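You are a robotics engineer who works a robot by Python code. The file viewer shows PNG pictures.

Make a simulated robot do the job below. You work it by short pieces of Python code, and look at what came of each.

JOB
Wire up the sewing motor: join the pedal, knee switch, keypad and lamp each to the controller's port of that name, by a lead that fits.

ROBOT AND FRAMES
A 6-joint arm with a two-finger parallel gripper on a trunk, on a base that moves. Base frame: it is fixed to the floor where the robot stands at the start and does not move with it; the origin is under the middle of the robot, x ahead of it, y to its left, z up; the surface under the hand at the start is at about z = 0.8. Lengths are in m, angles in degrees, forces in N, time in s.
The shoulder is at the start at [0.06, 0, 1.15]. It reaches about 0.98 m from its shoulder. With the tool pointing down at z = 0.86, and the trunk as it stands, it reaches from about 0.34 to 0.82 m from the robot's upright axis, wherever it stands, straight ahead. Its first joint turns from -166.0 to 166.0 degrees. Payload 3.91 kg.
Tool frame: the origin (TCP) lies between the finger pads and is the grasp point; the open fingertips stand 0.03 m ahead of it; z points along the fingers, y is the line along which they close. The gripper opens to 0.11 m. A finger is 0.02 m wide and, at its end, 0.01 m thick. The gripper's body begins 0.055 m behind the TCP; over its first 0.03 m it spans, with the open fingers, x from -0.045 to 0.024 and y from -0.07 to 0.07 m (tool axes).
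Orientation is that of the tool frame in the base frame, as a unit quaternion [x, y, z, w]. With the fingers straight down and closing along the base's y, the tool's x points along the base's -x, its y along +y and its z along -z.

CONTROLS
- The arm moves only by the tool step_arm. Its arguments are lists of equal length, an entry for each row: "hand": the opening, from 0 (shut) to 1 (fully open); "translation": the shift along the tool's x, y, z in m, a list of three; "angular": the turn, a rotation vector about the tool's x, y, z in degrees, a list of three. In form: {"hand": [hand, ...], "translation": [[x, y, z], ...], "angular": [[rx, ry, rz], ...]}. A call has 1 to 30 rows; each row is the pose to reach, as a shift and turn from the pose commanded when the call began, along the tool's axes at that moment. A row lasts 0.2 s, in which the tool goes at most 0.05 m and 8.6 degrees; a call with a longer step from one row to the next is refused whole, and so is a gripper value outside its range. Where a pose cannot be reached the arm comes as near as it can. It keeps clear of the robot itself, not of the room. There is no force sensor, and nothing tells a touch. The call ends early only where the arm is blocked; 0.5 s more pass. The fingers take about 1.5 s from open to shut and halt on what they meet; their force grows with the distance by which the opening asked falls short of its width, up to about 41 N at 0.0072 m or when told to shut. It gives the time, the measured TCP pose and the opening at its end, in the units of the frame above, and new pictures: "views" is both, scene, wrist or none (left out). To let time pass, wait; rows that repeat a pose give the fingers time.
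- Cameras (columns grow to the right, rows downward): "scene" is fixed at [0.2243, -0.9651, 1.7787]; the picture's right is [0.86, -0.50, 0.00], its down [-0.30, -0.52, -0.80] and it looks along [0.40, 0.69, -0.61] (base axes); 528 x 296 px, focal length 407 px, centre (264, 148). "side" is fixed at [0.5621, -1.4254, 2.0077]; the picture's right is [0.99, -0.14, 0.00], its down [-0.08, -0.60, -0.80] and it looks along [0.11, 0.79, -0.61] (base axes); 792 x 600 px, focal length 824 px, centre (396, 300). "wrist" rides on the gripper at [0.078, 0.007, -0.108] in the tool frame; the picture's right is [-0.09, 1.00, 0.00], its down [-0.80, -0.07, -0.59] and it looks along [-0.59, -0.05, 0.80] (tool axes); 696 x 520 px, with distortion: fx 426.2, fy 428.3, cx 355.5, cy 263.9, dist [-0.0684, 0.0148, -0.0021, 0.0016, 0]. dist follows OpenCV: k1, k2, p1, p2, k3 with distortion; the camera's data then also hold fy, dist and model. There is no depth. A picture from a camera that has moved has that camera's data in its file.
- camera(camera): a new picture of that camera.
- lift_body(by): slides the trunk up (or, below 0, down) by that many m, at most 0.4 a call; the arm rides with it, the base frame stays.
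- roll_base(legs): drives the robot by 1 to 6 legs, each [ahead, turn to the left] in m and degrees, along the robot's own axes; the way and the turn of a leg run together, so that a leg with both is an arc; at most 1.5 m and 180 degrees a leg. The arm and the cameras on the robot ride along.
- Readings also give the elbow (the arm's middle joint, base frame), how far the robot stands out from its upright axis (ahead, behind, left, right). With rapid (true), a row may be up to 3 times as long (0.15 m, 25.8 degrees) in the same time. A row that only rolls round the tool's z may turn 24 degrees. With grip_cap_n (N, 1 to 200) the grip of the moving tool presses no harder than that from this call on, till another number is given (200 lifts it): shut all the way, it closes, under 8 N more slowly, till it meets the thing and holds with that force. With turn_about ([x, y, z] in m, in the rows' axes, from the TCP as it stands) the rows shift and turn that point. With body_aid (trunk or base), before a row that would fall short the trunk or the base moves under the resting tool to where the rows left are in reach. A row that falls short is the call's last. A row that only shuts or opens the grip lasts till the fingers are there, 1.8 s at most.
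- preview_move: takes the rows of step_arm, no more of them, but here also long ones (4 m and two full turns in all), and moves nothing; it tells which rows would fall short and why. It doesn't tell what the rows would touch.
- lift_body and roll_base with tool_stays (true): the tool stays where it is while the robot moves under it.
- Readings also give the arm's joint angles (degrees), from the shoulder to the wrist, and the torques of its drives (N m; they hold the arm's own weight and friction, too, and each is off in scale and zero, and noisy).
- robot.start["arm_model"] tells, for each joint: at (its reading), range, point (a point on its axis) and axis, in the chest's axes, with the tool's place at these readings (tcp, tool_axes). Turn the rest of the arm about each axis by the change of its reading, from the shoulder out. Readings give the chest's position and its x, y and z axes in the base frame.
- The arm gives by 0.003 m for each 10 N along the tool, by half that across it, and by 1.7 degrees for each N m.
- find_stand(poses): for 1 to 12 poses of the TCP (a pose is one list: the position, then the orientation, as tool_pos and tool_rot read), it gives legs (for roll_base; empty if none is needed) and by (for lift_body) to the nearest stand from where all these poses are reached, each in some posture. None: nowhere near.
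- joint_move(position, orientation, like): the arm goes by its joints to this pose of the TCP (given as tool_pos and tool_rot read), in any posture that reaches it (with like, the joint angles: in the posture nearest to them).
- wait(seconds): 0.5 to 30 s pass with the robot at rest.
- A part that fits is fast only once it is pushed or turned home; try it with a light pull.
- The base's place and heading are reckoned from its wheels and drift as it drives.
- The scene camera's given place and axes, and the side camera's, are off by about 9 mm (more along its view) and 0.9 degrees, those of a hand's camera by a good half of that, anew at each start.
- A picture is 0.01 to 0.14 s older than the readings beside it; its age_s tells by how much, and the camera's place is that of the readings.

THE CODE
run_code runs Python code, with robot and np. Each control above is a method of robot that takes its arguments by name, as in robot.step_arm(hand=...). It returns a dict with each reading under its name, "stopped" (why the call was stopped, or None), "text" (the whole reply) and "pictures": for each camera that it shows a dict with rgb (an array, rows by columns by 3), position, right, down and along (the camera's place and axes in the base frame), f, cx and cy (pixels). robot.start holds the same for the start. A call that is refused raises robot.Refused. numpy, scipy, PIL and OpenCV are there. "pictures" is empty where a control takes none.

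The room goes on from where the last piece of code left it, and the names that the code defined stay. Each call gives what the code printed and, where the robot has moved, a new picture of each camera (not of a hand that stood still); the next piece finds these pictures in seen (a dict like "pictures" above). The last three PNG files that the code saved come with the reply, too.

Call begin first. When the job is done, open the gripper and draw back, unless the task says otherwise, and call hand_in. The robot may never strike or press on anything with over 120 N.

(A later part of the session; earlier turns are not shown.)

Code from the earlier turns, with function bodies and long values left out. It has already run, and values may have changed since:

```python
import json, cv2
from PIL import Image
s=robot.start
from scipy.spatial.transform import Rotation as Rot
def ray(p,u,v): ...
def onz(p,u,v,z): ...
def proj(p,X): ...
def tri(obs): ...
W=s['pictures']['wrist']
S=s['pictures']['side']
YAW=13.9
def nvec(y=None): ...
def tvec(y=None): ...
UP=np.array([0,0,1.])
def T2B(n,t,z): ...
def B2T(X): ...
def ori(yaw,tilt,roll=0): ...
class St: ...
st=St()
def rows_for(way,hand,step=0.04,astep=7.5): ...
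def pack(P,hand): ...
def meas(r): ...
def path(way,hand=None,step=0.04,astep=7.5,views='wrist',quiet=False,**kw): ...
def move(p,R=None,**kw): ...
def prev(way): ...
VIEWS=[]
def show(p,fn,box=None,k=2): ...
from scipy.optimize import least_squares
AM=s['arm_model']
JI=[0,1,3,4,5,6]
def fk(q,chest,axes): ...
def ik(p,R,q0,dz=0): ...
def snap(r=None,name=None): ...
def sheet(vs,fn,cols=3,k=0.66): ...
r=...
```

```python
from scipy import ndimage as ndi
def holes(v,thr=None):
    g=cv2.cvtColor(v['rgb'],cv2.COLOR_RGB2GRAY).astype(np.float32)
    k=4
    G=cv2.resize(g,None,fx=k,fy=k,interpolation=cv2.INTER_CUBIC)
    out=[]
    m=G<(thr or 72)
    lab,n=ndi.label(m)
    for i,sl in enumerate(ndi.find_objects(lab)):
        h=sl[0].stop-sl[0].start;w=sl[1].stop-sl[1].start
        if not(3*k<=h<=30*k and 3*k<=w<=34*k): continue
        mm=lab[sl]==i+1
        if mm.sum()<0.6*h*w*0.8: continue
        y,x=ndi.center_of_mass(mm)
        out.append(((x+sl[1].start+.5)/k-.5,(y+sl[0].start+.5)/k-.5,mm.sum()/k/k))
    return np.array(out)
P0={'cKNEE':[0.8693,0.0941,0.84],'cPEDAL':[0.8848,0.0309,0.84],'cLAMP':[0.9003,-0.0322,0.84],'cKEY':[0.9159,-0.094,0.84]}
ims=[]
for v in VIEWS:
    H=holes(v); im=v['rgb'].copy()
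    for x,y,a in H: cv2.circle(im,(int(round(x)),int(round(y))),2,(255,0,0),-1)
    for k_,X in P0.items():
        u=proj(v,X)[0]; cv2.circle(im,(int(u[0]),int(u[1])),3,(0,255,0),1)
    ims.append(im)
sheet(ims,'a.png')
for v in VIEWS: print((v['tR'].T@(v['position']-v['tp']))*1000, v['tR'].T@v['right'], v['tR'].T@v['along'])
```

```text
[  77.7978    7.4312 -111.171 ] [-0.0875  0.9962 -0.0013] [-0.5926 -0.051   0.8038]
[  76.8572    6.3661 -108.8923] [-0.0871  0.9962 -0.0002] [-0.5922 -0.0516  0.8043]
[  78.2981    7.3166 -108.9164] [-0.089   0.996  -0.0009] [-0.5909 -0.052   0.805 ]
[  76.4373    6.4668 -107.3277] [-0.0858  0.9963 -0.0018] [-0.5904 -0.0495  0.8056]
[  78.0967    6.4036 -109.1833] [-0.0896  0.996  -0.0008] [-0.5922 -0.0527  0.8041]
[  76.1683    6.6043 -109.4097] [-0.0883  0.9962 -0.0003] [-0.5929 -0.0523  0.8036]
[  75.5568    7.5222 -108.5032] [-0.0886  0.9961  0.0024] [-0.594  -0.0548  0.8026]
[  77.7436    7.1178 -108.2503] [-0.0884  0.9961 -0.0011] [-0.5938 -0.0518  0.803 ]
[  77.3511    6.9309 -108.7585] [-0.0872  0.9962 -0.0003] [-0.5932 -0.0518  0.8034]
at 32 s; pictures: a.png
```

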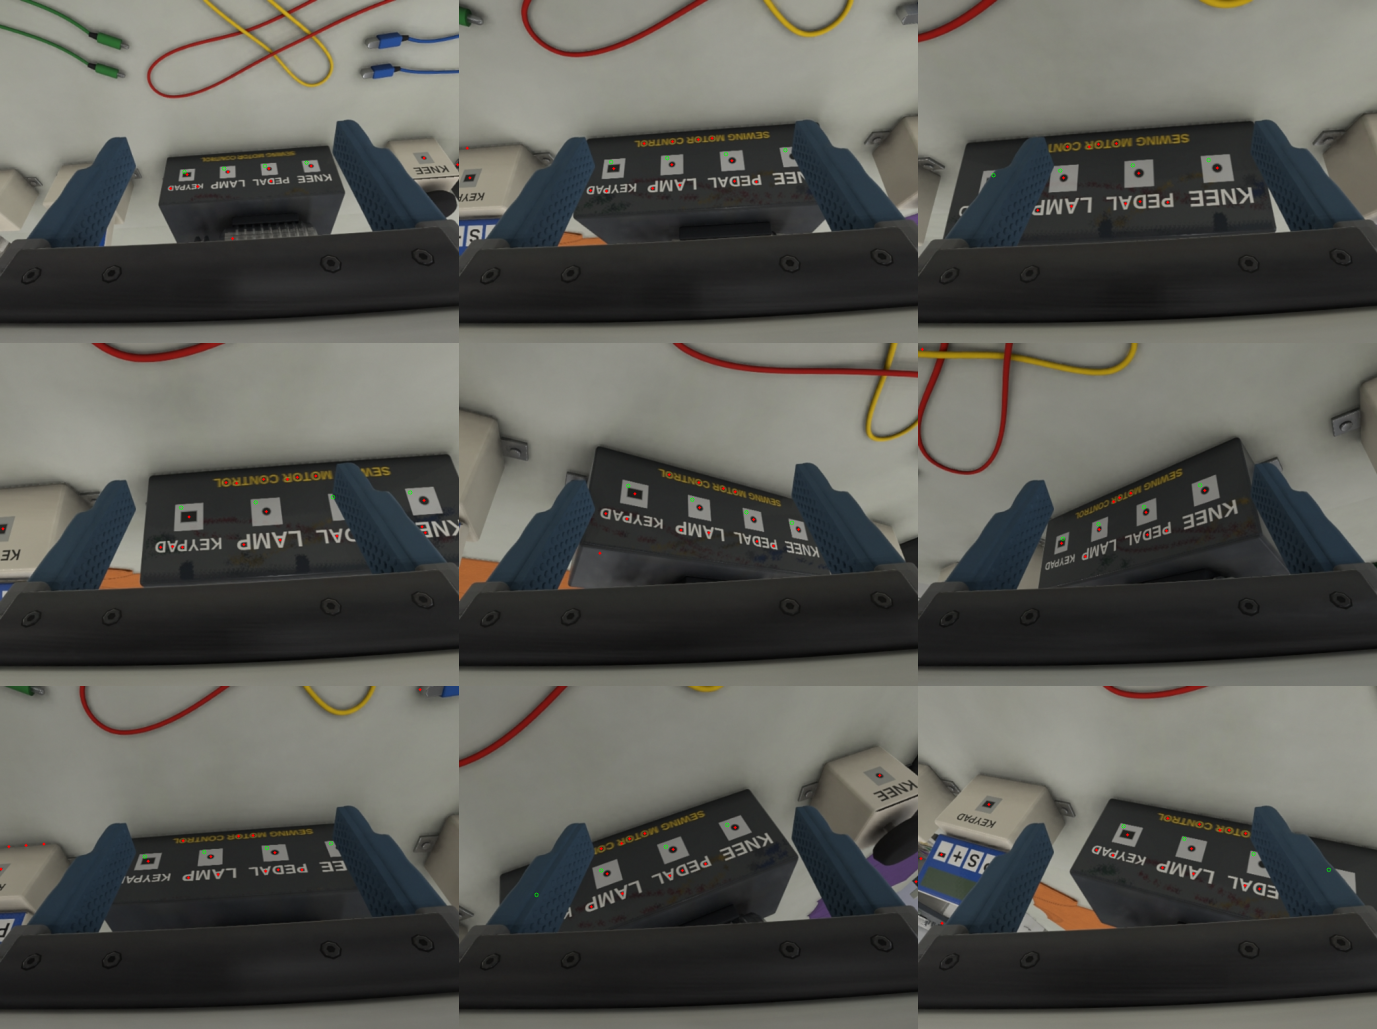

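```python
CN=np.array([0.0775,0.007,-0.1085])
RN=np.mean([v['tR'].T@np.stack([v['right'],v['down'],v['along']],1) for v in VIEWS],0); U,_,Vt=np.linalg.svd(RN); RN=U@Vt
P0={'cKNEE':[0.8693,0.0941,0.84],'cPEDAL':[0.8848,0.0309,0.84],'cLAMP':[0.9003,-0.0322,0.84],'cKEY':[0.9159,-0.094,0.84],'KNEE':[0.8264,0.2661,0.84],'KEY':[0.9577,-0.265,0.84]}
P0={k:np.array(x)+tvec()*0.006+UP*0.006 for k,x in P0.items()}
OBS=[]
def assoc(v,P,tol=9,pf=None):
    H=holes(v);o=[]
    for k_,X in P.items():
        u=proj(pf(v) if pf else v,X)[0]
        if len(H)==0: continue
        d=np.linalg.norm(H[:,:2]-u,axis=1);j=d.argmin()
        if d[j]<tol: o.append((v['i'],k_,H[j,0],H[j,1]))
    return o
for v in VIEWS: OBS+=assoc(v,P0)
print(len(OBS),[(i,k) for i,k,_,_ in OBS])
def toolpose(v,src):
    if src=='cmd': return v['cp'],v['cR']
    if src=='meas': return v['tp'],v['tR']
    if src=='pic':
        Rc=np.stack([v['right'],v['down'],v['along']],1);U,_,Vt=np.linalg.svd(Rc);R=U@Vt@RN.T
        return v['position']-R@CN,R
def camof(v,he,src,dp=None):
    p,R=toolpose(v,src)
    if dp is not None: p=p+dp[:3];R=Rot.from_rotvec(dp[3:]).as_matrix()@R
    Rc=R@Rot.from_rotvec(he[3:6]).as_matrix()@RN
    c=dict(v);c.update(position=p+R@(CN+he[:3]),right=Rc[:,0],down=Rc[:,1],along=Rc[:,2]);return c
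def ba(src,OBS,P0):
    names=sorted({o[1] for o in OBS})
    def f(x):
        cams={i:camof(VIEWS[i],x[:6],src) for i in {o[0] for o in OBS}}
        return np.concatenate([proj(cams[i],x[6+3*names.index(k):9+3*names.index(k)])[0]-[u,v] for i,k,u,v in OBS]+[x[:3]/0.006*0.5,x[3:6]/0.01*0.5])
    o=least_squares(f,np.r_[np.zeros(6),np.concatenate([P0[k] for k in names])],x_scale=0.001,loss='soft_l1')
    res=o.fun[:-6].reshape(-1,2)
    print(src,'rms',np.sqrt((res**2).mean()),'he',o.x[:3]*1000,np.degrees(o.x[3:6]))
    P={k:o.x[6+3*j:9+3*j] for j,k in enumerate(names)}
    for k in names: print('  ',k,B2T(P[k]))
    return o.x[:6],P,res
for src in('cmd','meas','pic'): he,P,res=ba(src,OBS,P0)
for v in VIEWS:
    p,R=toolpose(v,'pic'); print(B2T(p-v['cp'])*1000,np.degrees(Rot.from_matrix(R@v['cR'].T).as_rotvec()))
```

```text
35 [(0, 'cKNEE'), (0, 'cPEDAL'), (0, 'cLAMP'), (0, 'cKEY'), (0, 'KNEE'), (1, 'cPEDAL'), (1, 'cLAMP'), (1, 'cKEY'), (1, 'KEY'), (2, 'cKNEE'), (2, 'cPEDAL'), (2, 'cLAMP'), (3, 'cKNEE'), (3, 'cLAMP'), (3, 'cKEY'), (3, 'KEY'), (4, 'cKNEE'), (4, 'cPEDAL'), (4, 'cLAMP'), (4, 'cKEY'), (5, 'cKNEE'), (5, 'cPEDAL'), (5, 'cLAMP'), (5, 'cKEY'), (6, 'cPEDAL'), (6, 'cLAMP'), (6, 'cKEY'), (6, 'KEY'), (7, 'cKNEE'), (7, 'cPEDAL'), (7, 'cLAMP'), (7, 'KNEE'), (8, 'cLAMP'), (8, 'cKEY'), (8, 'KEY')]
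cmd rms 1.6666103021788212 he [-2.7415 -0.4238  8.8015] [-0.6876 -0.4781 -0.2264]
   KEY [ 0.8607 -0.4644  0.8459]
   KNEE [0.8661 0.0621 0.8487]
   cKEY [ 0.8663 -0.3005  0.8441]
   cKNEE [ 0.8642 -0.1103  0.8474]
   cLAMP [ 0.8656 -0.2368  0.8454]
   cPEDAL [ 0.8658 -0.1737  0.8458]
meas rms 1.2548783896023634 he [-0.086   0.0459  9.0474] [-0.146  -0.736  -0.5894]
   KEY [ 0.8565 -0.4609  0.8523]
   KNEE [0.8625 0.0601 0.8473]
   cKEY [ 0.8641 -0.3011  0.8471]
   cKNEE [ 0.8633 -0.1113  0.8466]
   cLAMP [ 0.8635 -0.2379  0.8471]
   cPEDAL [ 0.8634 -0.1746  0.8467]
pic rms 1.3011882175160177 he [-1.5076  0.1489  7.4316] [-0.1876 -0.2112 -0.4799]
   KEY [ 0.8605 -0.4643  0.8499]
   KNEE [0.8657 0.0651 0.8449]
   cKEY [ 0.8647 -0.3016  0.8467]
   cKNEE [ 0.8636 -0.1112  0.8463]
   cLAMP [ 0.8641 -0.2382  0.8466]
   cPEDAL [ 0.8639 -0.1748  0.8464]
[-0.8173  0.55    2.5731] [ 0.0451 -0.004   0.0348]
[ 0.0061  0.2123 -0.024 ] [-0.2728 -0.0286 -0.0301]
[-0.8891 -0.1015  0.1242] [-0.2252  0.0839 -0.0932]
[ 3.651  -0.5547 -0.0057] [-0.2369 -0.2397  0.0932]
[-1.0515 -0.3037  2.4404] [-0.2791 -0.122  -0.0157]
[-2.3228  0.1064  2.8561] [-0.3616 -0.4122 -0.1162]
[-1.934   0.8166  2.5713] [ 0.0703 -0.3238  0.2035]
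[-1.3983 -0.8672  2.3129] [-0.2496 -0.2258  0.0625]
[-0.4549 -0.1741  2.5942] [-0.1318 -0.2442  0.1527]
at 32 s; pictures: none, as the robot has not moved
```

```python
n0=len(VIEWS)
for P,yaw,tilt,roll in [((0.72,-0.05,0.95),10,20,0),((0.76,0.06,0.89),0,30,0),((0.75,0.13,0.92),0,25,0),((0.76,0.22,0.89),0,30,0),((0.75,0.25,0.93),-20,20,0),((0.70,-0.2,1.0),0,20,0),((0.75,-0.40,0.92),-15,25,0),((0.75,-0.47,0.89),0,30,0),((0.70,-0.56,0.95),0,20,0),((0.72,-0.66,0.89),0,30,0),((0.70,-0.60,0.90),-25,30,0),((0.66,-0.55,1.0),-10,25,0)]:
    r=move(T2B(*P),ori(YAW+yaw,tilt,roll)); snap(r)
sheet(VIEWS[n0:],'a.png')
```

```text
at [ 0.7165 -0.0475  0.9527] err mm [-3.5318  2.4931  2.7   ] deg [-0.26 -0.31 -0.16] open 0.1099 q [-23.1, 18.7, 0.0, 96.4, -6.5, 45.4, 15.9]
at [0.7586 0.0629 0.8914] err mm [-1.3747  2.8988  1.4   ] deg [-0.1  -0.27  0.34] open 0.1099 q [-33.9, 31.5, 0.0, 88.8, -27.4, 36.7, 51.4]
at [0.7479 0.1342 0.9212] err mm [-2.0702  4.1548  1.2   ] deg [-0.22 -0.38  0.03] open 0.1099 q [-39.1, 36.1, 0.0, 74.7, -20.3, 50.8, 48.5]
at [0.7581 0.2198 0.8911] err mm [-1.8934 -0.1814  1.1   ] deg [-0.42 -0.28 -0.23] open 0.1099 q [-45.2, 46.4, 0.0, 62.1, -26.6, 52.4, 57.3]
at [0.7479 0.2506 0.9282] err mm [-2.1045  0.5722 -1.8   ] deg [-0.2  -0.29 -0.1 ] open 0.1099 q [-46.8, 61.2, 0.0, 25.3, -18.5, 85.4, 66.2]
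at [ 0.6979 -0.2002  1.0012] err mm [-2.0622 -0.2276  1.2   ] deg [-0.07 -0.32 -0.04] open 0.1099 q [-7.5, 9.1, 0.0, 101.9, -3.3, 48.9, 8.3]
at [ 0.7485 -0.3995  0.9218] err mm [-1.4561  0.4794  1.8   ] deg [-0.16 -0.18  0.24] open 0.1099 q [13.1, 20.2, 0.0, 100.5, -0.8, 34.2, 1.3]
at [ 0.7485 -0.4708  0.8929] err mm [-1.4806 -0.8021  2.9   ] deg [-0.15 -0.27  0.09] open 0.1099 q [23.8, 24.3, 0.0, 100.5, 25.2, 29.6, -44.2]
at [ 0.7004 -0.558   0.9538] err mm [0.365  2.0129 3.8   ] deg [-0.02  0.05  0.09] open 0.1099 q [32.6, 24.0, 0.0, 88.3, 13.9, 51.6, -40.7]
at [ 0.7234 -0.6605  0.8945] err mm [ 3.4072 -0.5252  4.5   ] deg [ 0.13 -0.02  0.29] open 0.1099 q [41.2, 35.3, 0.0, 81.6, 29.1, 43.8, -60.2]
at [ 0.7002 -0.6007  0.9026] err mm [ 0.1998 -0.6982  2.6   ] deg [-0.26 -0.48  0.36] open 0.1099 q [33.9, 24.8, 0.0, 98.1, 10.9, 27.4, -18.6]
at [ 0.6603 -0.5514  1.0025] err mm [ 0.2822 -1.3642  2.5   ] deg [-0.21 -0.21  0.28] open 0.1099 q [33.9, 14.1, 0.0, 96.1, 13.9, 47.5, -32.5]
at 49 s; pictures: scene, wrist, side, a.png
```

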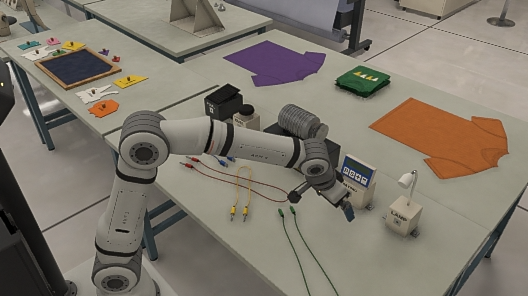

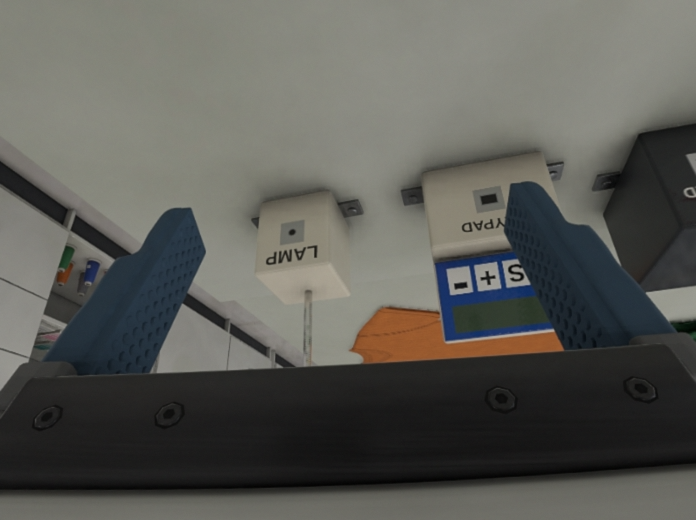

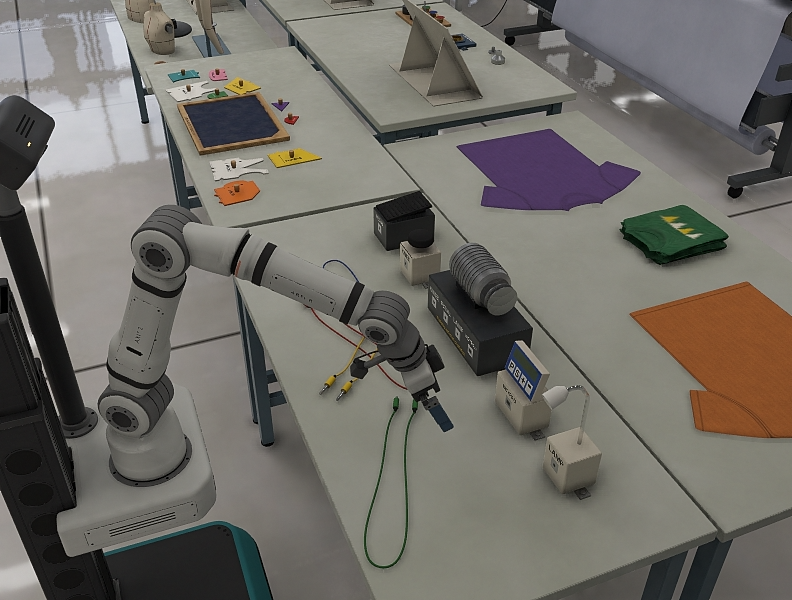

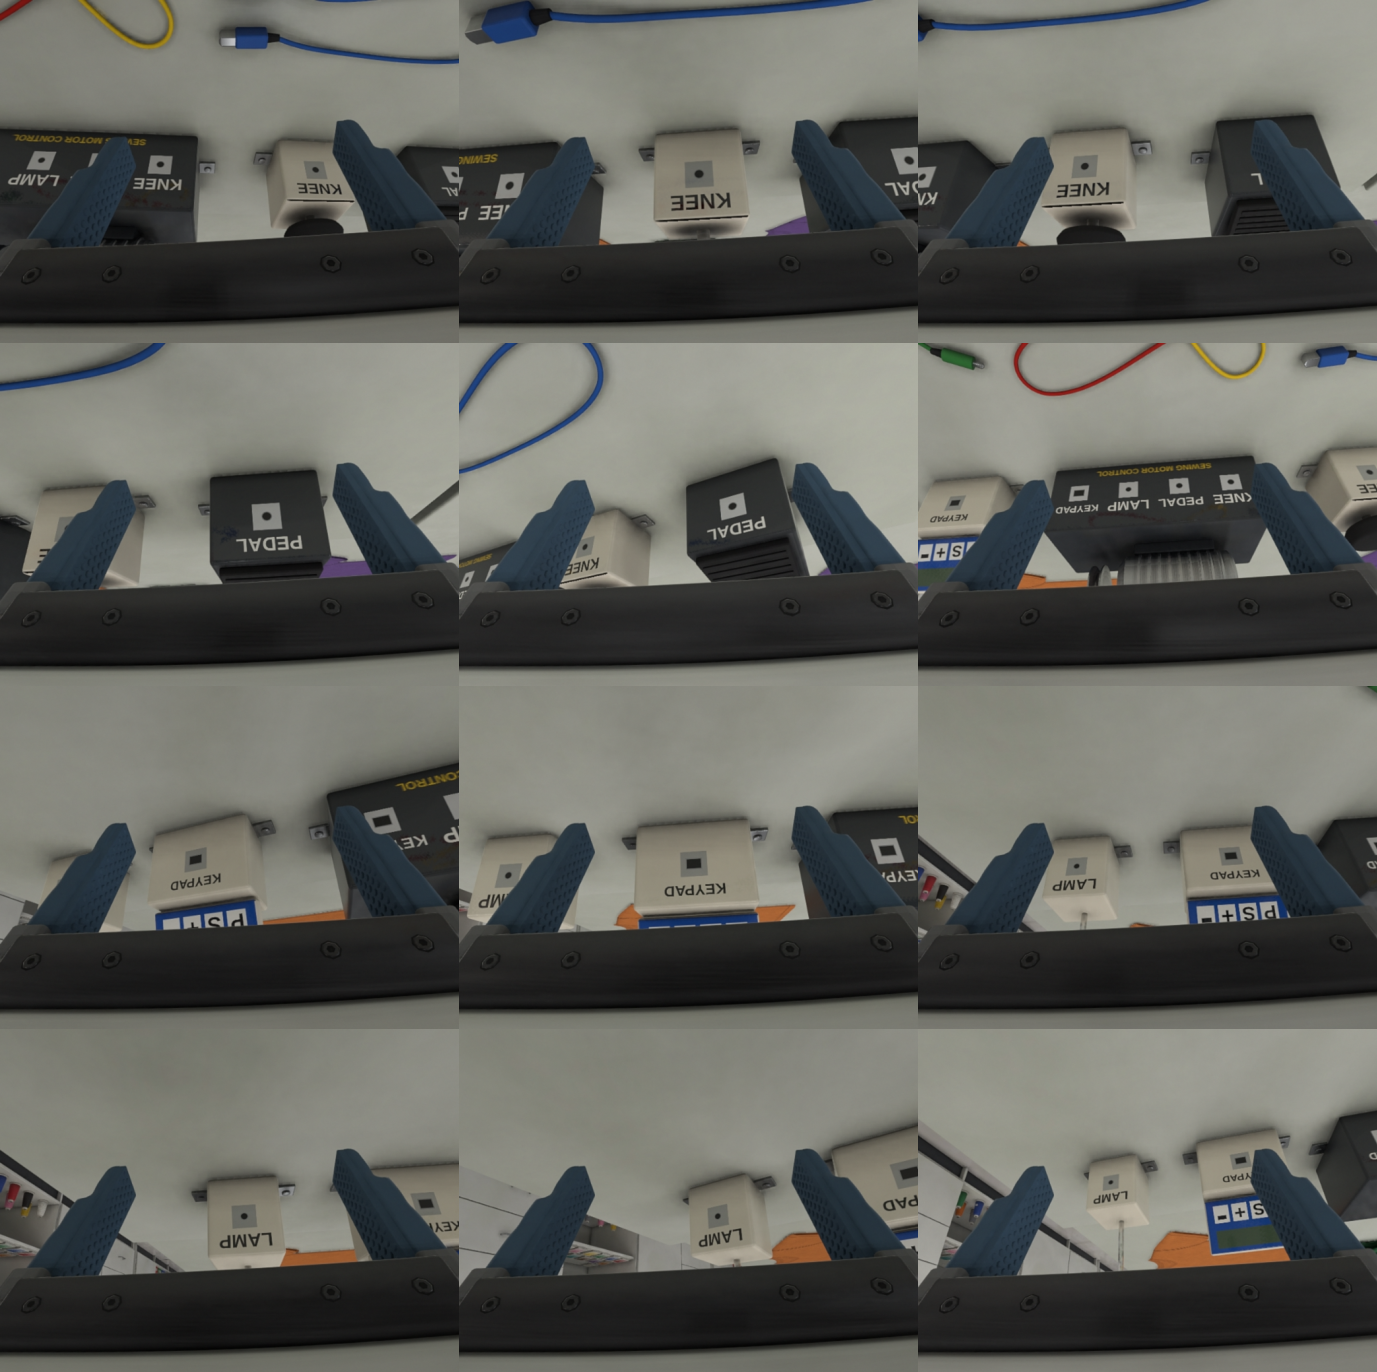

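```python
def toolpose(v,src):
    if src=='cmd': return v['cp'],v['cR']
    if src=='meas': return v['tp'],v['tR']
    Rc=np.stack([v['right'],v['down'],v['along']],1);U,_,Vt=np.linalg.svd(Rc);R=U@Vt@RN.T
    p=v['position']-R@CN
    if src=='pic': return p,R
    return (p+v['tp'])/2,Rot.from_matrix([R,v['tR']]).mean().as_matrix()
cf=lambda v:camof(v,he,'avg')
P['LAMP']=tri([(cf(VIEWS[20]),292,232),(cf(VIEWS[18]),244/.66,(1216-1029)/.66),(cf(VIEWS[16]),(508-459)/.66,(876-686)/.66)])[0]
P['PEDAL']=tri([(cf(VIEWS[12]),266/.66,(516-343)/.66),(cf(VIEWS[13]),(732-459)/.66,(506-343)/.66),(cf(VIEWS[10]),(909-459)/.66,160/.66)])[0]
OBS=[]
for v in VIEWS: OBS+=assoc(v,P,7,cf)
print(len(OBS))
he,P,res=ba('avg',OBS,P)
n0=len(VIEWS)
for Pp,yaw,tilt in [((0.70,-0.38,0.93),0,-10),((0.64,-0.27,0.93),0,-10),((0.74,-0.17,0.95),0,-15),((0.76,-0.04,0.92),0,-15),((0.66,0.05,0.92),0,-15),((0.66,-0.15,1.1),0,-20)]:
    r=move(T2B(*Pp),ori(YAW+yaw,tilt)); snap(r)
sheet(VIEWS[n0:],'a.png',2,1)
```

```text
Traceback (most recent call last):
  File "code11", line 10, in <module>
    P['LAMP']=tri([(cf(VIEWS[20]),292,232),(cf(VIEWS[18]),244/.66,(1216-1029)/.66),(cf(VIEWS[16]),(508-459)/.66,(876-686)/.66)])[0]
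    ~^^^^^^^^
TypeError: 'tuple' object does not support item assignment
at 49 s; pictures: none, as the robot has not moved
```

```python
he,PT,res=ba('avg',OBS,P0)
PT['LAMP']=tri([(cf(VIEWS[20]),292,232),(cf(VIEWS[18]),244/.66,(1216-1029)/.66),(cf(VIEWS[16]),(508-459)/.66,(876-686)/.66)])[0]
PT['PEDAL']=tri([(cf(VIEWS[12]),266/.66,(516-343)/.66),(cf(VIEWS[13]),(732-459)/.66,(506-343)/.66),(cf(VIEWS[10]),(909-459)/.66,160/.66)])[0]
OBS=[]
for v in VIEWS: OBS+=assoc(v,PT,7,cf)
print(len(OBS))
he,PT,res=ba('avg',OBS,PT)
n0=len(VIEWS)
for Pp,yaw,tilt in [((0.70,-0.38,0.93),0,-10),((0.64,-0.27,0.93),0,-10),((0.74,-0.17,0.95),0,-15),((0.76,-0.04,0.92),0,-15),((0.66,0.05,0.92),0,-15),((0.66,-0.15,1.1),0,-20)]:
    r=move(T2B(*Pp),ori(YAW+yaw,tilt)); snap(r)
sheet(VIEWS[n0:],'a.png',2,1)
```

```text
avg rms 1.1747926040498657 he [-1.1498  0.2585  8.1063] [-0.1652 -0.4766 -0.5233]
   KEY [ 0.8586 -0.4624  0.8515]
   KNEE [0.8644 0.0626 0.8463]
   cKEY [ 0.8644 -0.3011  0.8473]
   cKNEE [ 0.8635 -0.1112  0.8468]
   cLAMP [ 0.8638 -0.2379  0.8472]
   cPEDAL [ 0.8637 -0.1746  0.8469]
61
avg rms 1.0288411030940388 he [1.0524 0.6372 6.6064] [-0.1711 -0.2982 -0.4567]
   KEY [ 0.86   -0.4681  0.8486]
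   KNEE [0.8616 0.0638 0.8457]
   LAMP [ 0.8653 -0.6562  0.8448]
   PEDAL [0.8601 0.2434 0.846 ]
   cKEY [ 0.8634 -0.3017  0.8454]
   cKNEE [ 0.8628 -0.11    0.8453]
   cLAMP [ 0.8631 -0.2379  0.8455]
   cPEDAL [ 0.8627 -0.1742  0.8456]
at [ 0.6981 -0.3805  0.933 ] err mm [-1.8519 -0.4558  3.    ] deg [-0.14 -0.19  0.07] open 0.1099 q [11.6, 28.1, 0.0, 83.8, -2.4, 77.7, -11.9]
at [ 0.6376 -0.2716  0.9295] err mm [-2.381  -1.6282 -0.5   ] deg [-0.05 -0.07 -0.06] open 0.1099 q [1.2, 17.9, 0.0, 100.0, -0.5, 72.0, -1.8]
at [ 0.7383 -0.1679  0.9523] err mm [-1.7083  2.1257  2.3   ] deg [-0.37  0.01  0.05] open 0.1099 q [-8.7, 35.1, 0.0, 69.5, 1.7, 90.3, 7.6]
at [ 0.7604 -0.0407  0.9226] err mm [ 0.3995 -0.66    2.6   ] deg [-0.37  0.01  0.05] open 0.1099 q [-19.2, 44.8, 0.0, 56.8, 4.4, 92.7, 17.9]
at [0.6595 0.0482 0.9209] err mm [-0.5128 -1.8163  0.9   ] deg [-0.35 -0.11  0.05] open 0.1099 q [-29.9, 34.8, 0.0, 75.0, 7.0, 83.5, 27.4]
at [ 0.6569 -0.149   1.1018] err mm [-3.1485  1.0439  1.8   ] deg [ 0.25 -0.36 -0.17] open 0.1099 q [-11.4, 23.7, 0.0, 65.4, 3.8, 110.1, 11.3]
at 57 s; pictures: scene, wrist, side, a.png
```

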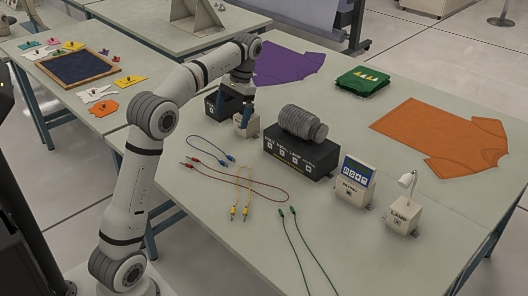

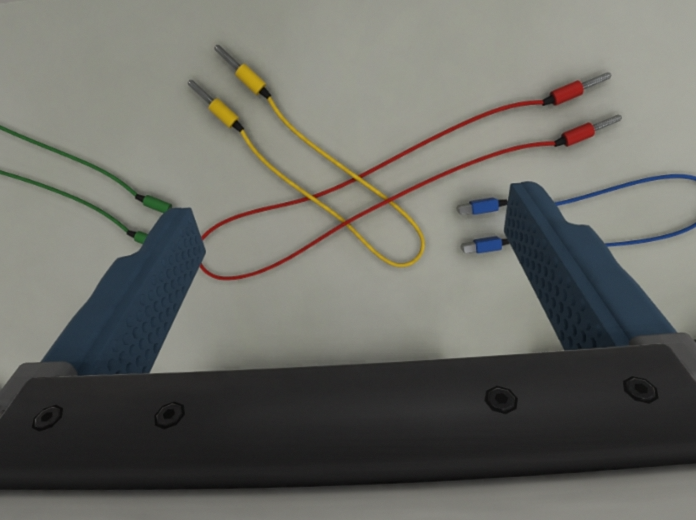

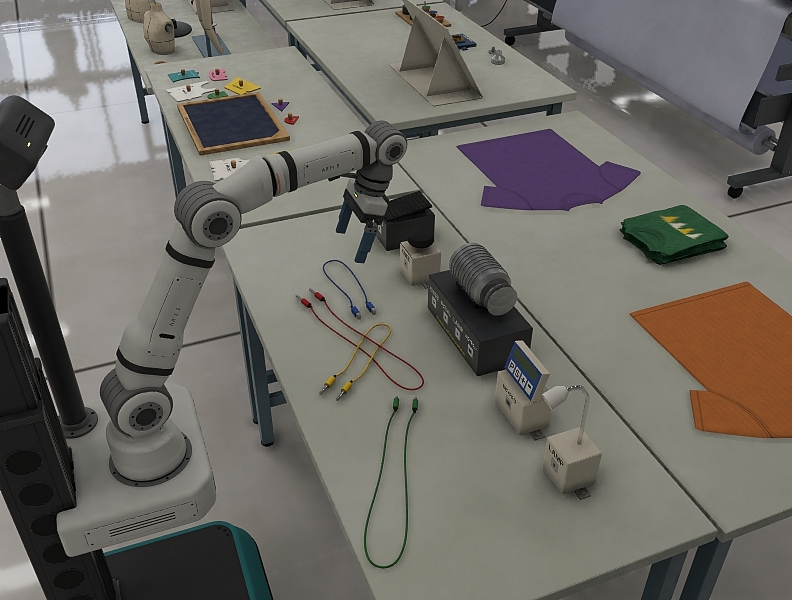

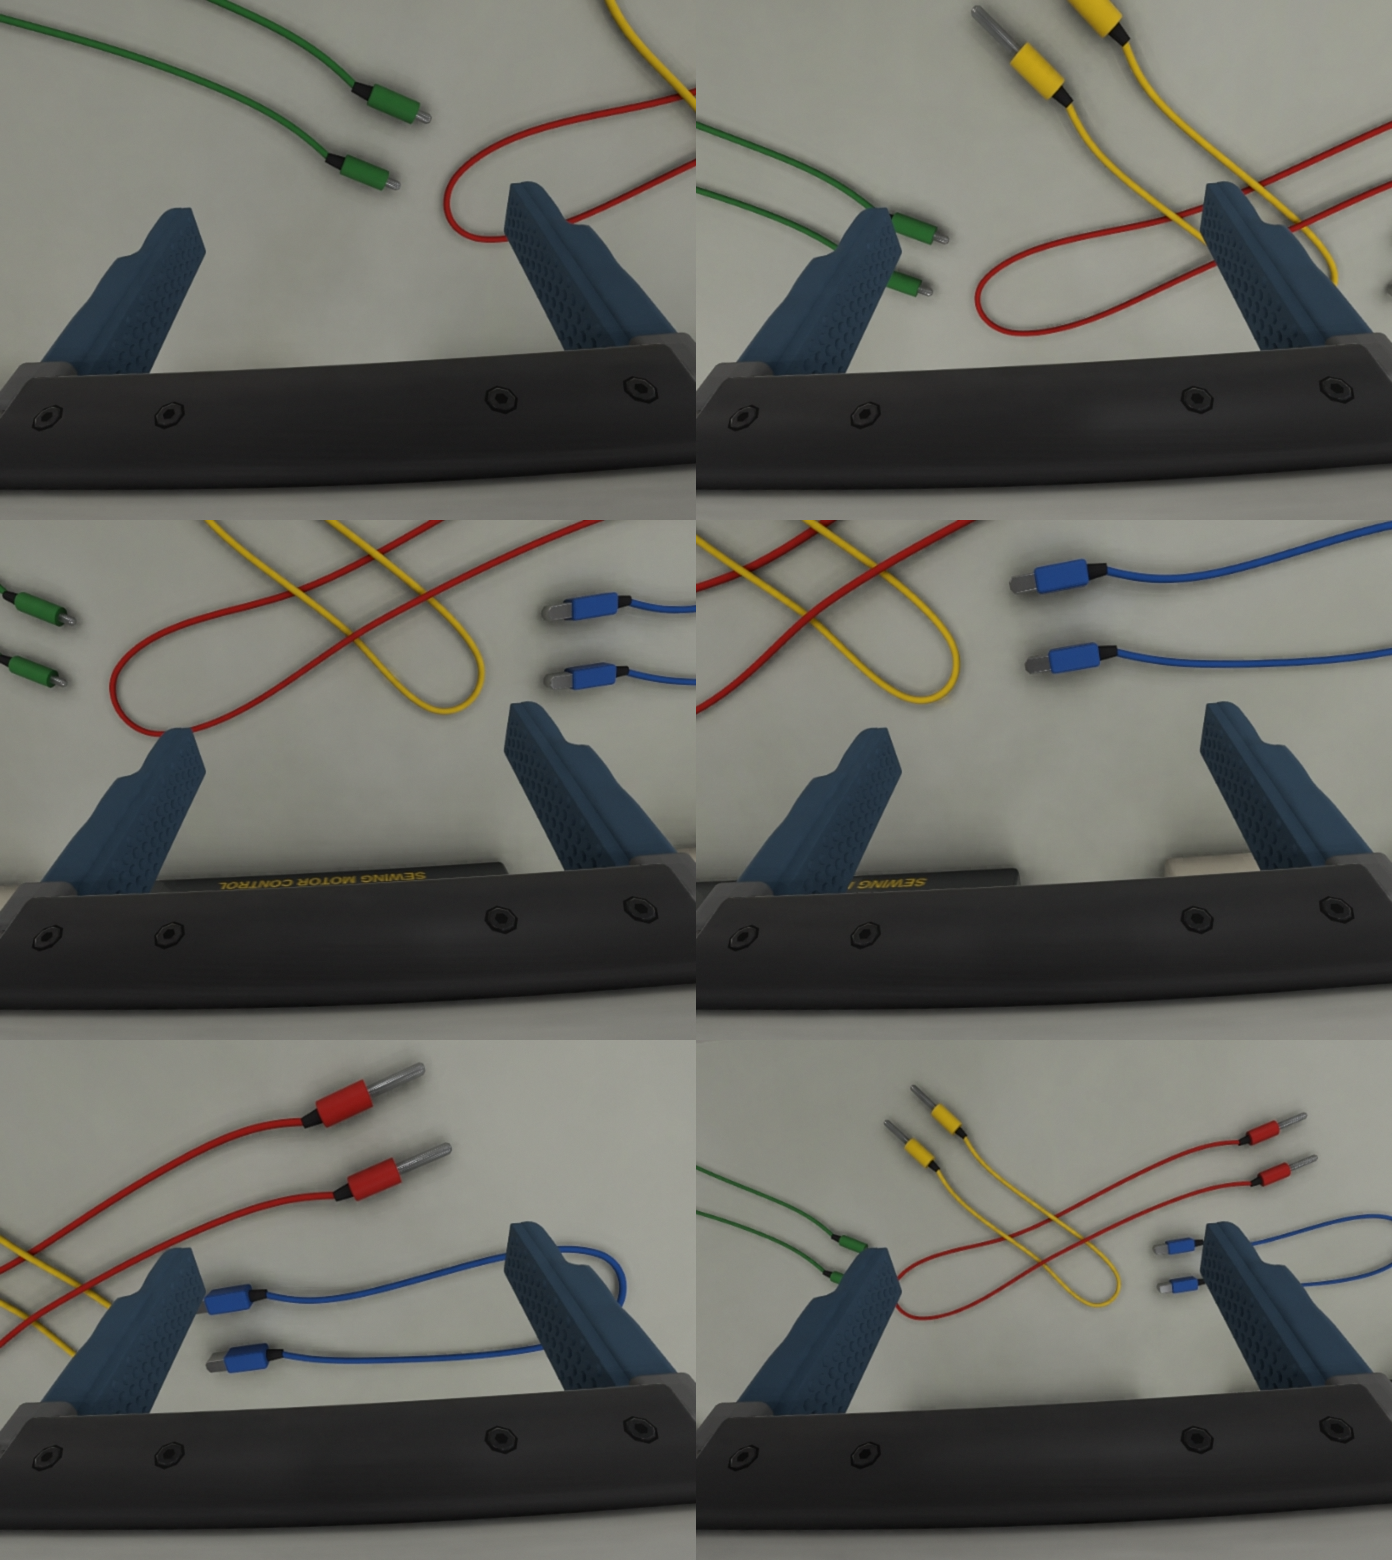

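```python
def cmask(im,c):
    h=cv2.cvtColor(im,cv2.COLOR_RGB2HSV).astype(int);H,Sa,V=h[...,0],h[...,1],h[...,2]
    if c=='red': return ((H<8)|(H>172))&(Sa>110)&(V>45)
    if c=='yel': return (H>18)&(H<33)&(Sa>120)&(V>70)
    if c=='grn': return (H>45)&(H<80)&(Sa>85)&(V>35)
    if c=='blu': return (H>107)&(H<122)&(Sa>125)&(V>55)
def bodies(v,c,rad):
    k=3;im=cv2.resize(v['rgb'],None,fx=k,fy=k,interpolation=cv2.INTER_CUBIC)
    m=cmask(im,c).astype(np.uint8)
    m=cv2.morphologyEx(m,cv2.MORPH_OPEN,cv2.getStructuringElement(cv2.MORPH_ELLIPSE,(int(rad*k)*2+1,)*2))
    lab,n=ndi.label(m);out=[]
    for i in range(1,n+1):
        y,x=np.nonzero(lab==i); out.append(((x.mean()+.5)/k-.5,(y.mean()+.5)/k-.5,len(x)/k/k))
    return out
for v in VIEWS[21:]+[VIEWS[0],VIEWS[9],VIEWS[14]]:
    for c in('red','yel','grn','blu'):
        for b in bodies(v,c,5):
            print(v['i'],c,np.round(b,1),B2T(onz(cf(v),b[0],b[1],0.806)))
```

```text
21 yel [616.1  13.4 318.6] [ 0.6306 -0.2443  0.806 ]
21 yel [628.3  32.3  81. ] [ 0.6395 -0.2365  0.806 ]
21 yel [691.8 102.1  94.2] [ 0.6756 -0.1946  0.806 ]
21 grn [220.9   2.2  68.3] [ 0.6112 -0.4402  0.806 ]
21 grn [ 392.9  103.4 1102.8] [ 0.6662 -0.3575  0.806 ]
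21 grn [364.  172.1 917.9] [ 0.7021 -0.3754  0.806 ]
22 yel [ 401.9   14.1 1162. ] [ 0.5633 -0.2423  0.806 ]
22 yel [ 340.7   70.9 1541.1] [ 0.5867 -0.2746  0.806 ]
22 grn [216.7 227.7 773.8] [ 0.6669 -0.3581  0.806 ]
22 grn [207.5 283.  496.4] [ 0.7043 -0.373   0.806 ]
23 red [433.4   1.8  49.8] [ 0.6438 -0.12    0.806 ]
23 red [588.2   2.1  65.2] [ 0.6493 -0.0349  0.806 ]
23 yel [332.3   2.1  56.7] [ 0.6396 -0.1753  0.806 ]
23 grn [ 37.   87.1 828.6] [ 0.666  -0.3598  0.806 ]
23 grn [ 29.8 149.8 726.2] [ 0.7018 -0.3776  0.806 ]
23 blu [594.5  85.7 952.2] [ 0.6929 -0.027   0.806 ]
23 blu [593.8 155.9 846. ] [ 0.7335 -0.0229  0.806 ]
24 red [130.8   2.   58. ] [ 0.657  -0.1473  0.806 ]
24 red [266.3   2.8  94. ] [ 0.6646 -0.0788  0.806 ]
24 yel [114.6   2.4  72.2] [ 0.6562 -0.1558  0.806 ]
24 blu [ 365.3   55.8 1339.8] [ 0.6928 -0.0319  0.806 ]
24 blu [ 378.1  137.7 1136. ] [ 0.7333 -0.0279  0.806 ]
25 red [ 343.6   63.5 1558.4] [0.5952 0.0458 0.806 ]
25 red [ 373.7  139.3 1343.7] [0.6333 0.0585 0.806 ]
25 blu [227.7 260.6 920.1] [ 0.696  -0.0328  0.806 ]
25 blu [245.8 319.1 880.2] [ 0.7359 -0.0289  0.806 ]
26 red [567.9  91.8 441.3] [0.5945 0.0481 0.806 ]
26 red [579.2 133.4 417. ] [0.6324 0.0607 0.806 ]
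26 yel [249.2  78.  466.7] [ 0.5596 -0.245   0.806 ]
26 yel [222.4 111.8 434.1] [ 0.5868 -0.2749  0.806 ]
26 grn [155.3 203.6 256.4] [ 0.6672 -0.3585  0.806 ]
26 grn [139.7 236.7  99. ] [ 0.6996 -0.383   0.806 ]
26 blu [485.2 205.6 303.1] [ 0.6948 -0.0286  0.806 ]
26 blu [488.5 244.4 294.9] [ 0.7346 -0.0249  0.806 ]
0 grn [164.3  61.1 540.1] [ 0.6671 -0.3581  0.806 ]
0 grn [160.3 106.3 437.9] [ 0.7027 -0.376   0.806 ]
0 blu [591.   60.9 619.2] [ 0.6948 -0.0281  0.806 ]
0 blu [580.7 107.5 499.2] [ 0.7348 -0.0241  0.806 ]
9 red [ 20.9  12.7 470.3] [ 0.7227 -0.2077  0.806 ]
9 yel [124.9   1.8  46.4] [ 0.7148 -0.154   0.806 ]
9 blu [ 381.2   59.  1294.7] [ 0.7356 -0.0261  0.806 ]
14 grn [ 58.6  22.8 931.3] [ 0.7032 -0.3763  0.806 ]
14 blu [ 628.7   20.4 1058.7] [ 0.7346 -0.0232  0.806 ]
14 blu [ 30.2 335.2 534.6] [ 1.1357 -0.7286  0.806 ]
at 57 s; pictures: none, as the robot has not moved
```

```python
PO=[(21,'g1',392.9,103.4),(21,'g2',364,172.1),(22,'y2',340.7,70.9),(22,'g1',216.7,227.7),(23,'g1',37,87.1),(23,'g2',29.8,149.8),(23,'b1',594.5,85.7),(23,'b2',593.8,155.9),(24,'b1',365.3,55.8),(24,'b2',378.1,137.7),(25,'r1',343.6,63.5),(25,'r2',373.7,139.3),(25,'b1',227.7,260.6),(25,'b2',245.8,319.1),(26,'r1',567.9,91.8),(26,'r2',579.2,133.4),(26,'y2',222.4,111.8),(26,'g1',155.3,203.6),(26,'b1',485.2,205.6),(26,'b2',488.5,244.4),(0,'g1',164.3,61.1),(0,'g2',160.3,106.3),(0,'b1',591,60.9),(0,'b2',580.7,107.5),(9,'b2',381.2,59),(14,'g2',58.6,22.8),(14,'b2',628.7,20.4)]
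for i,k,u,v_ in PO: PT[k]=onz(cf(VIEWS[i]),u,v_,0.806)
def ba2(OBS,P0,he0):
    names=sorted({o[1] for o in OBS});vi=sorted({o[0] for o in OBS});N=len(names)
    by={i:[(names.index(k),u,v) for j,k,u,v in OBS if j==i] for i in vi}
    tp={i:toolpose(VIEWS[i],'avg') for i in vi}
    K=np.array([[W['f'],0,W['cx']],[0,W['fy'],W['cy']],[0,0,1]]);D=np.array(W['dist'])
    def f(x):
        X=x[6:6+3*N].reshape(-1,3);dp=x[6+3*N:].reshape(-1,6);out=[]
        Rh=Rot.from_rotvec(x[3:6]).as_matrix()@RN
        for a,i in enumerate(vi):
            p,R=tp[i];p=p+dp[a,:3];R=Rot.from_rotvec(dp[a,3:]).as_matrix()@R
            o=np.array(by[i]);c=(X[o[:,0].astype(int)]-(p+R@(CN+x[:3])))@(R@Rh)
            out.append(((cv2.projectPoints(c,np.zeros(3),np.zeros(3),K,D)[0][:,0]-o[:,1:])/0.3).ravel())
        return np.concatenate(out+[(dp[:,:3]/0.0008).ravel(),(dp[:,3:]/0.0015).ravel(),x[:3]/0.006,x[3:6]/0.01])
    o=least_squares(f,np.r_[he0,np.concatenate([P0[k] for k in names]),np.zeros(6*len(vi))],x_scale=0.001,loss='soft_l1',f_scale=2,max_nfev=30)
    cov=np.linalg.inv(o.jac.T@o.jac);sd=np.sqrt(np.diag(cov))
    print('rms px',np.sqrt((o.fun[:2*len(OBS)]**2).mean())*0.3,'he',o.x[:3]*1000,np.degrees(o.x[3:6]),'sd',sd[:3]*1000,np.degrees(sd[3:6]))
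    P={k:o.x[6+3*j:9+3*j] for j,k in enumerate(names)}
    for j,k in enumerate(names): print('  ',k,B2T(P[k]),sd[6+3*j:9+3*j]*1000)
    dp=o.x[6+3*N:].reshape(-1,6);print('dp rms',dp.std(0)*1000)
    return o.x[:6],P,{i:dp[a] for a,i in enumerate(vi)}
he,PT,DP=ba2(OBS+PO,PT,he)
def camtool(he=None):
    h=globals()['he'] if he is None else he
    Rc=Rot.from_rotvec(h[3:6]).as_matrix()@RN
    c={k:W[k] for k in('f','fy','cx','cy','dist')};c.update(position=CN+h[:3],right=Rc[:,0],down=Rc[:,1],along=Rc[:,2]);return c
CT=camtool()
print(proj(CT,[[0.01,-0.055,0.03],[-0.01,-0.055,0.03],[0.01,0.055,0.03],[-0.01,0.055,0.03]]))
show(VIEWS[24],'a.png',(150,160,600,290),3)
a=cv2.resize(VIEWS[21]['rgb'][60:210,300:450],None,fx=4,fy=4,interpolation=cv2.INTER_CUBIC)
b=cv2.resize(VIEWS[24]['rgb'][20:170,290:440],None,fx=4,fy=4,interpolation=cv2.INTER_CUBIC)
c=cv2.resize(VIEWS[25]['rgb'][15:165,300:450],None,fx=4,fy=4,interpolation=cv2.INTER_CUBIC)
d=cv2.resize(VIEWS[22]['rgb'][0:150,260:410],None,fx=4,fy=4,interpolation=cv2.INTER_CUBIC)
sheet([a,b,c,d],'b.png',2,1)
```

```text
rms px 0.2158013816827748 he [0.1258 2.5056 6.8861] [-0.0345 -0.2155 -0.3049] sd [0.8211 1.1808 0.7546] [0.0745 0.1117 0.0668]
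   KEY [ 0.8632 -0.4726  0.8458] [1.6183 1.452  1.2078]
   KNEE [0.8631 0.0644 0.8452] [0.8477 1.0765 0.8488]
   LAMP [ 0.865  -0.6553  0.8451] [1.745  1.1199 1.15  ]
   PEDAL [0.8623 0.2447 0.8454] [1.0505 1.1337 0.9443]
   b1 [ 0.6937 -0.0298  0.8114] [0.8749 1.1022 0.88  ]
   b2 [ 0.733  -0.026   0.8112] [0.8604 1.096  0.8568]
   cKEY [ 0.8639 -0.3012  0.8453] [0.7754 1.0353 0.9027]
   cKNEE [ 0.8631 -0.1095  0.8454] [0.7499 1.039  0.8749]
   cLAMP [ 0.8634 -0.2373  0.8454] [0.7387 1.0488 0.8924]
   cPEDAL [ 0.8633 -0.1733  0.8454] [0.7423 1.0599 0.8825]
   g1 [ 0.6667 -0.3561  0.808 ] [0.9559 1.1252 1.0745]
   g2 [ 0.7022 -0.3739  0.8077] [1.002  1.1366 1.0935]
   r1 [0.5952 0.047  0.8086] [0.9959 1.1644 1.4053]
   r2 [0.6329 0.0596 0.8085] [0.9514 1.1788 1.4099]
   y2 [ 0.5872 -0.2731  0.8078] [0.9457 1.1436 1.8821]
dp rms [0.5074 0.4558 0.763  1.7474 0.5558 1.0835]
[[189.1685 206.0349]
 [205.3822 252.3517]
 [504.8929 181.8916]
 [498.233  231.748 ]]
at 57 s; pictures: a.png, b.png
```

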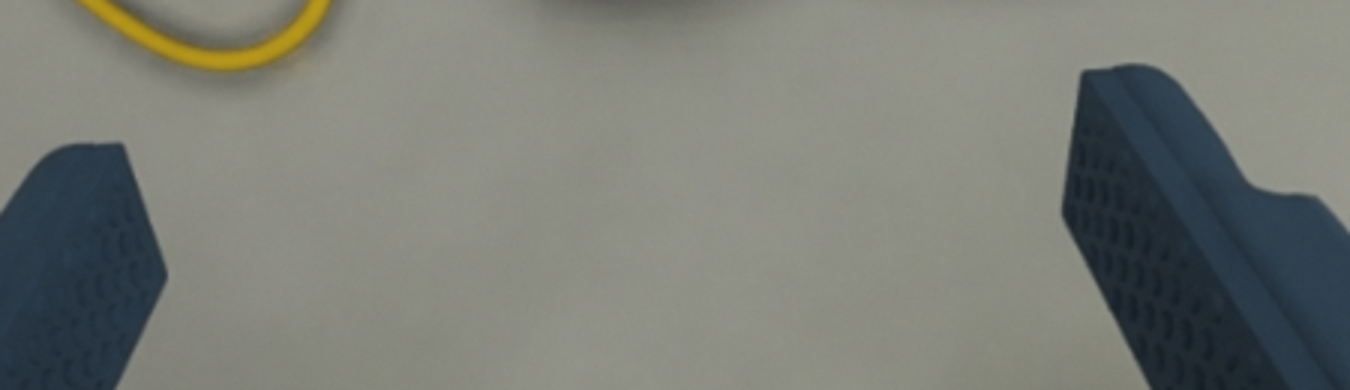

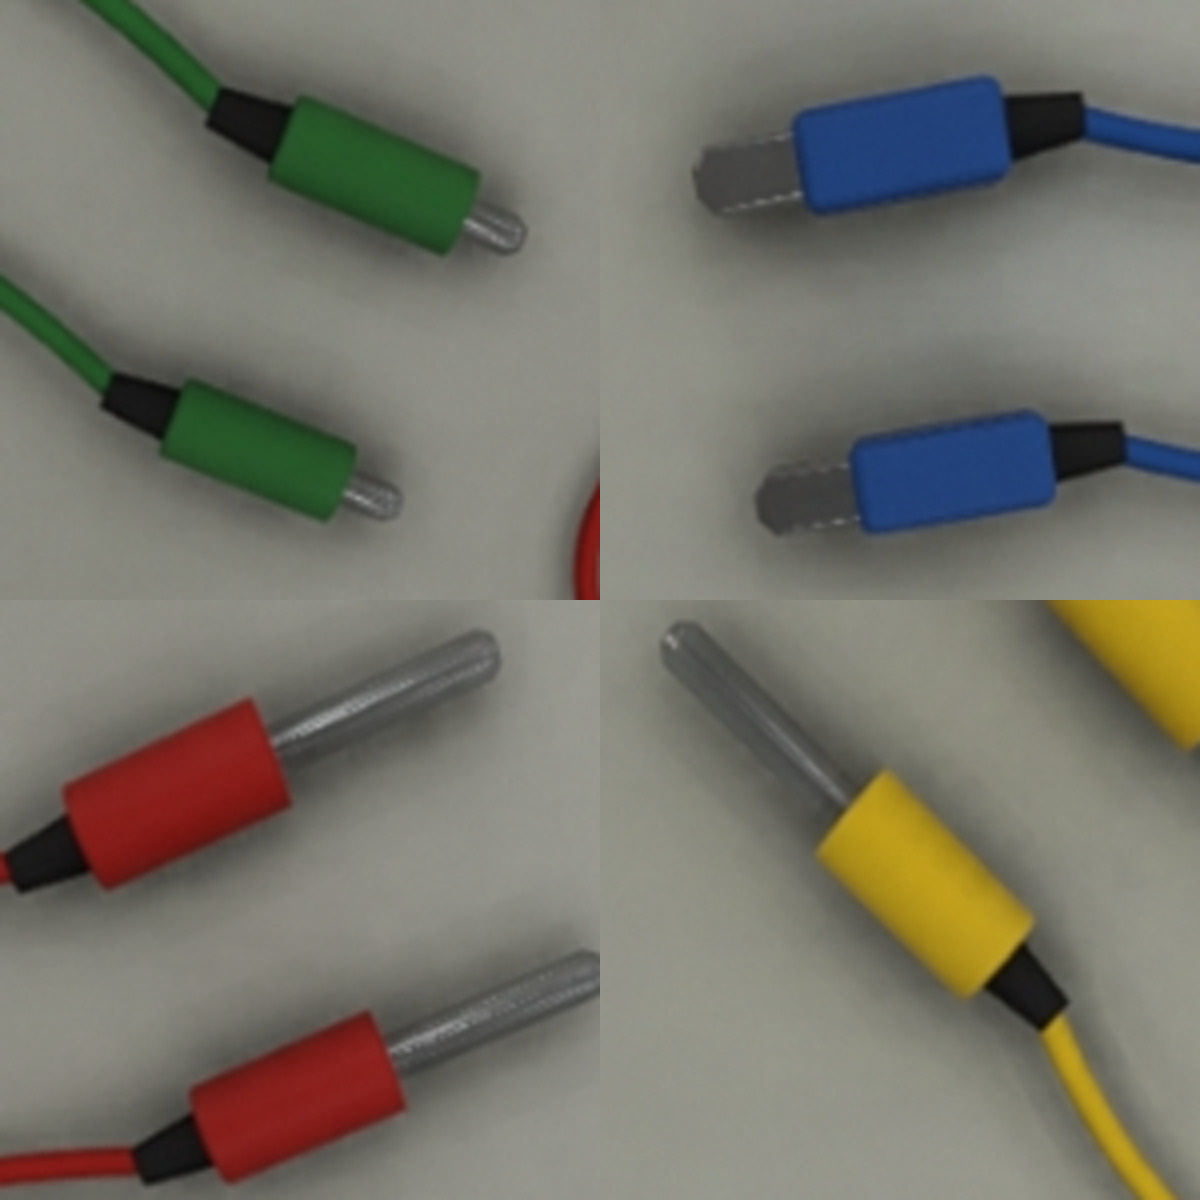

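```python
def crop(v,box,k): return cv2.resize(v['rgb'][box[1]:box[3],box[0]:box[2]],None,fx=k,fy=k,interpolation=cv2.INTER_CUBIC)
sheet([crop(VIEWS[10],(0,0,150,100),4),crop(VIEWS[23],(520,60,670,160),4),crop(VIEWS[14],(560,0,696,100),4)[:,:600] if False else crop(VIEWS[14],(546,0,696,100),4),crop(VIEWS[25],(170,270,320,370),4)],'a.png',2,1)
def rect(v,X,half=0.018,k=16):
    c=camof(v,he,'avg',DP.get(v['i']))
    n=int(2*half*1000*k);g=(np.arange(n)+.5)/k/1000-half
    G=X[None,None]-tvec()[None,None]*g[None,:,None]-UP[None,None]*g[:,None,None]
    uv=proj(c,G.reshape(-1,3)).reshape(n,n,2).astype(np.float32)
    return cv2.remap(v['rgb'],uv[...,0],uv[...,1],cv2.INTER_CUBIC)
L=[('cKNEE',2),('cPEDAL',2),('cLAMP',2),('cKEY',3),('KNEE',10),('PEDAL',12),('LAMP',18),('KEY',16)]
ims=[rect(VIEWS[i],PT[k],k=10) for k,i in L]
sheet(ims,'b.png',4,1)
for (k,i),im in zip(L,ims):
    g=cv2.cvtColor(im,cv2.COLOR_RGB2GRAY).astype(float); thr=(g[180,180]+g[180,85])/2
    lab,n=ndi.label(g<thr);m=lab==lab[180,180];y,x=np.nonzero(m);print(k,(x.max()-x.min()+1)/10,(y.max()-y.min()+1)/10)
```

```text
cKNEE 7.9 7.8
cPEDAL 7.9 7.7
cLAMP 7.1 6.8
cKEY 13.4 9.5
KNEE 7.6 7.3
PEDAL 7.8 7.6
LAMP 6.5 6.5
KEY 13.3 9.5
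at 57 s; pictures: a.png, b.png
```

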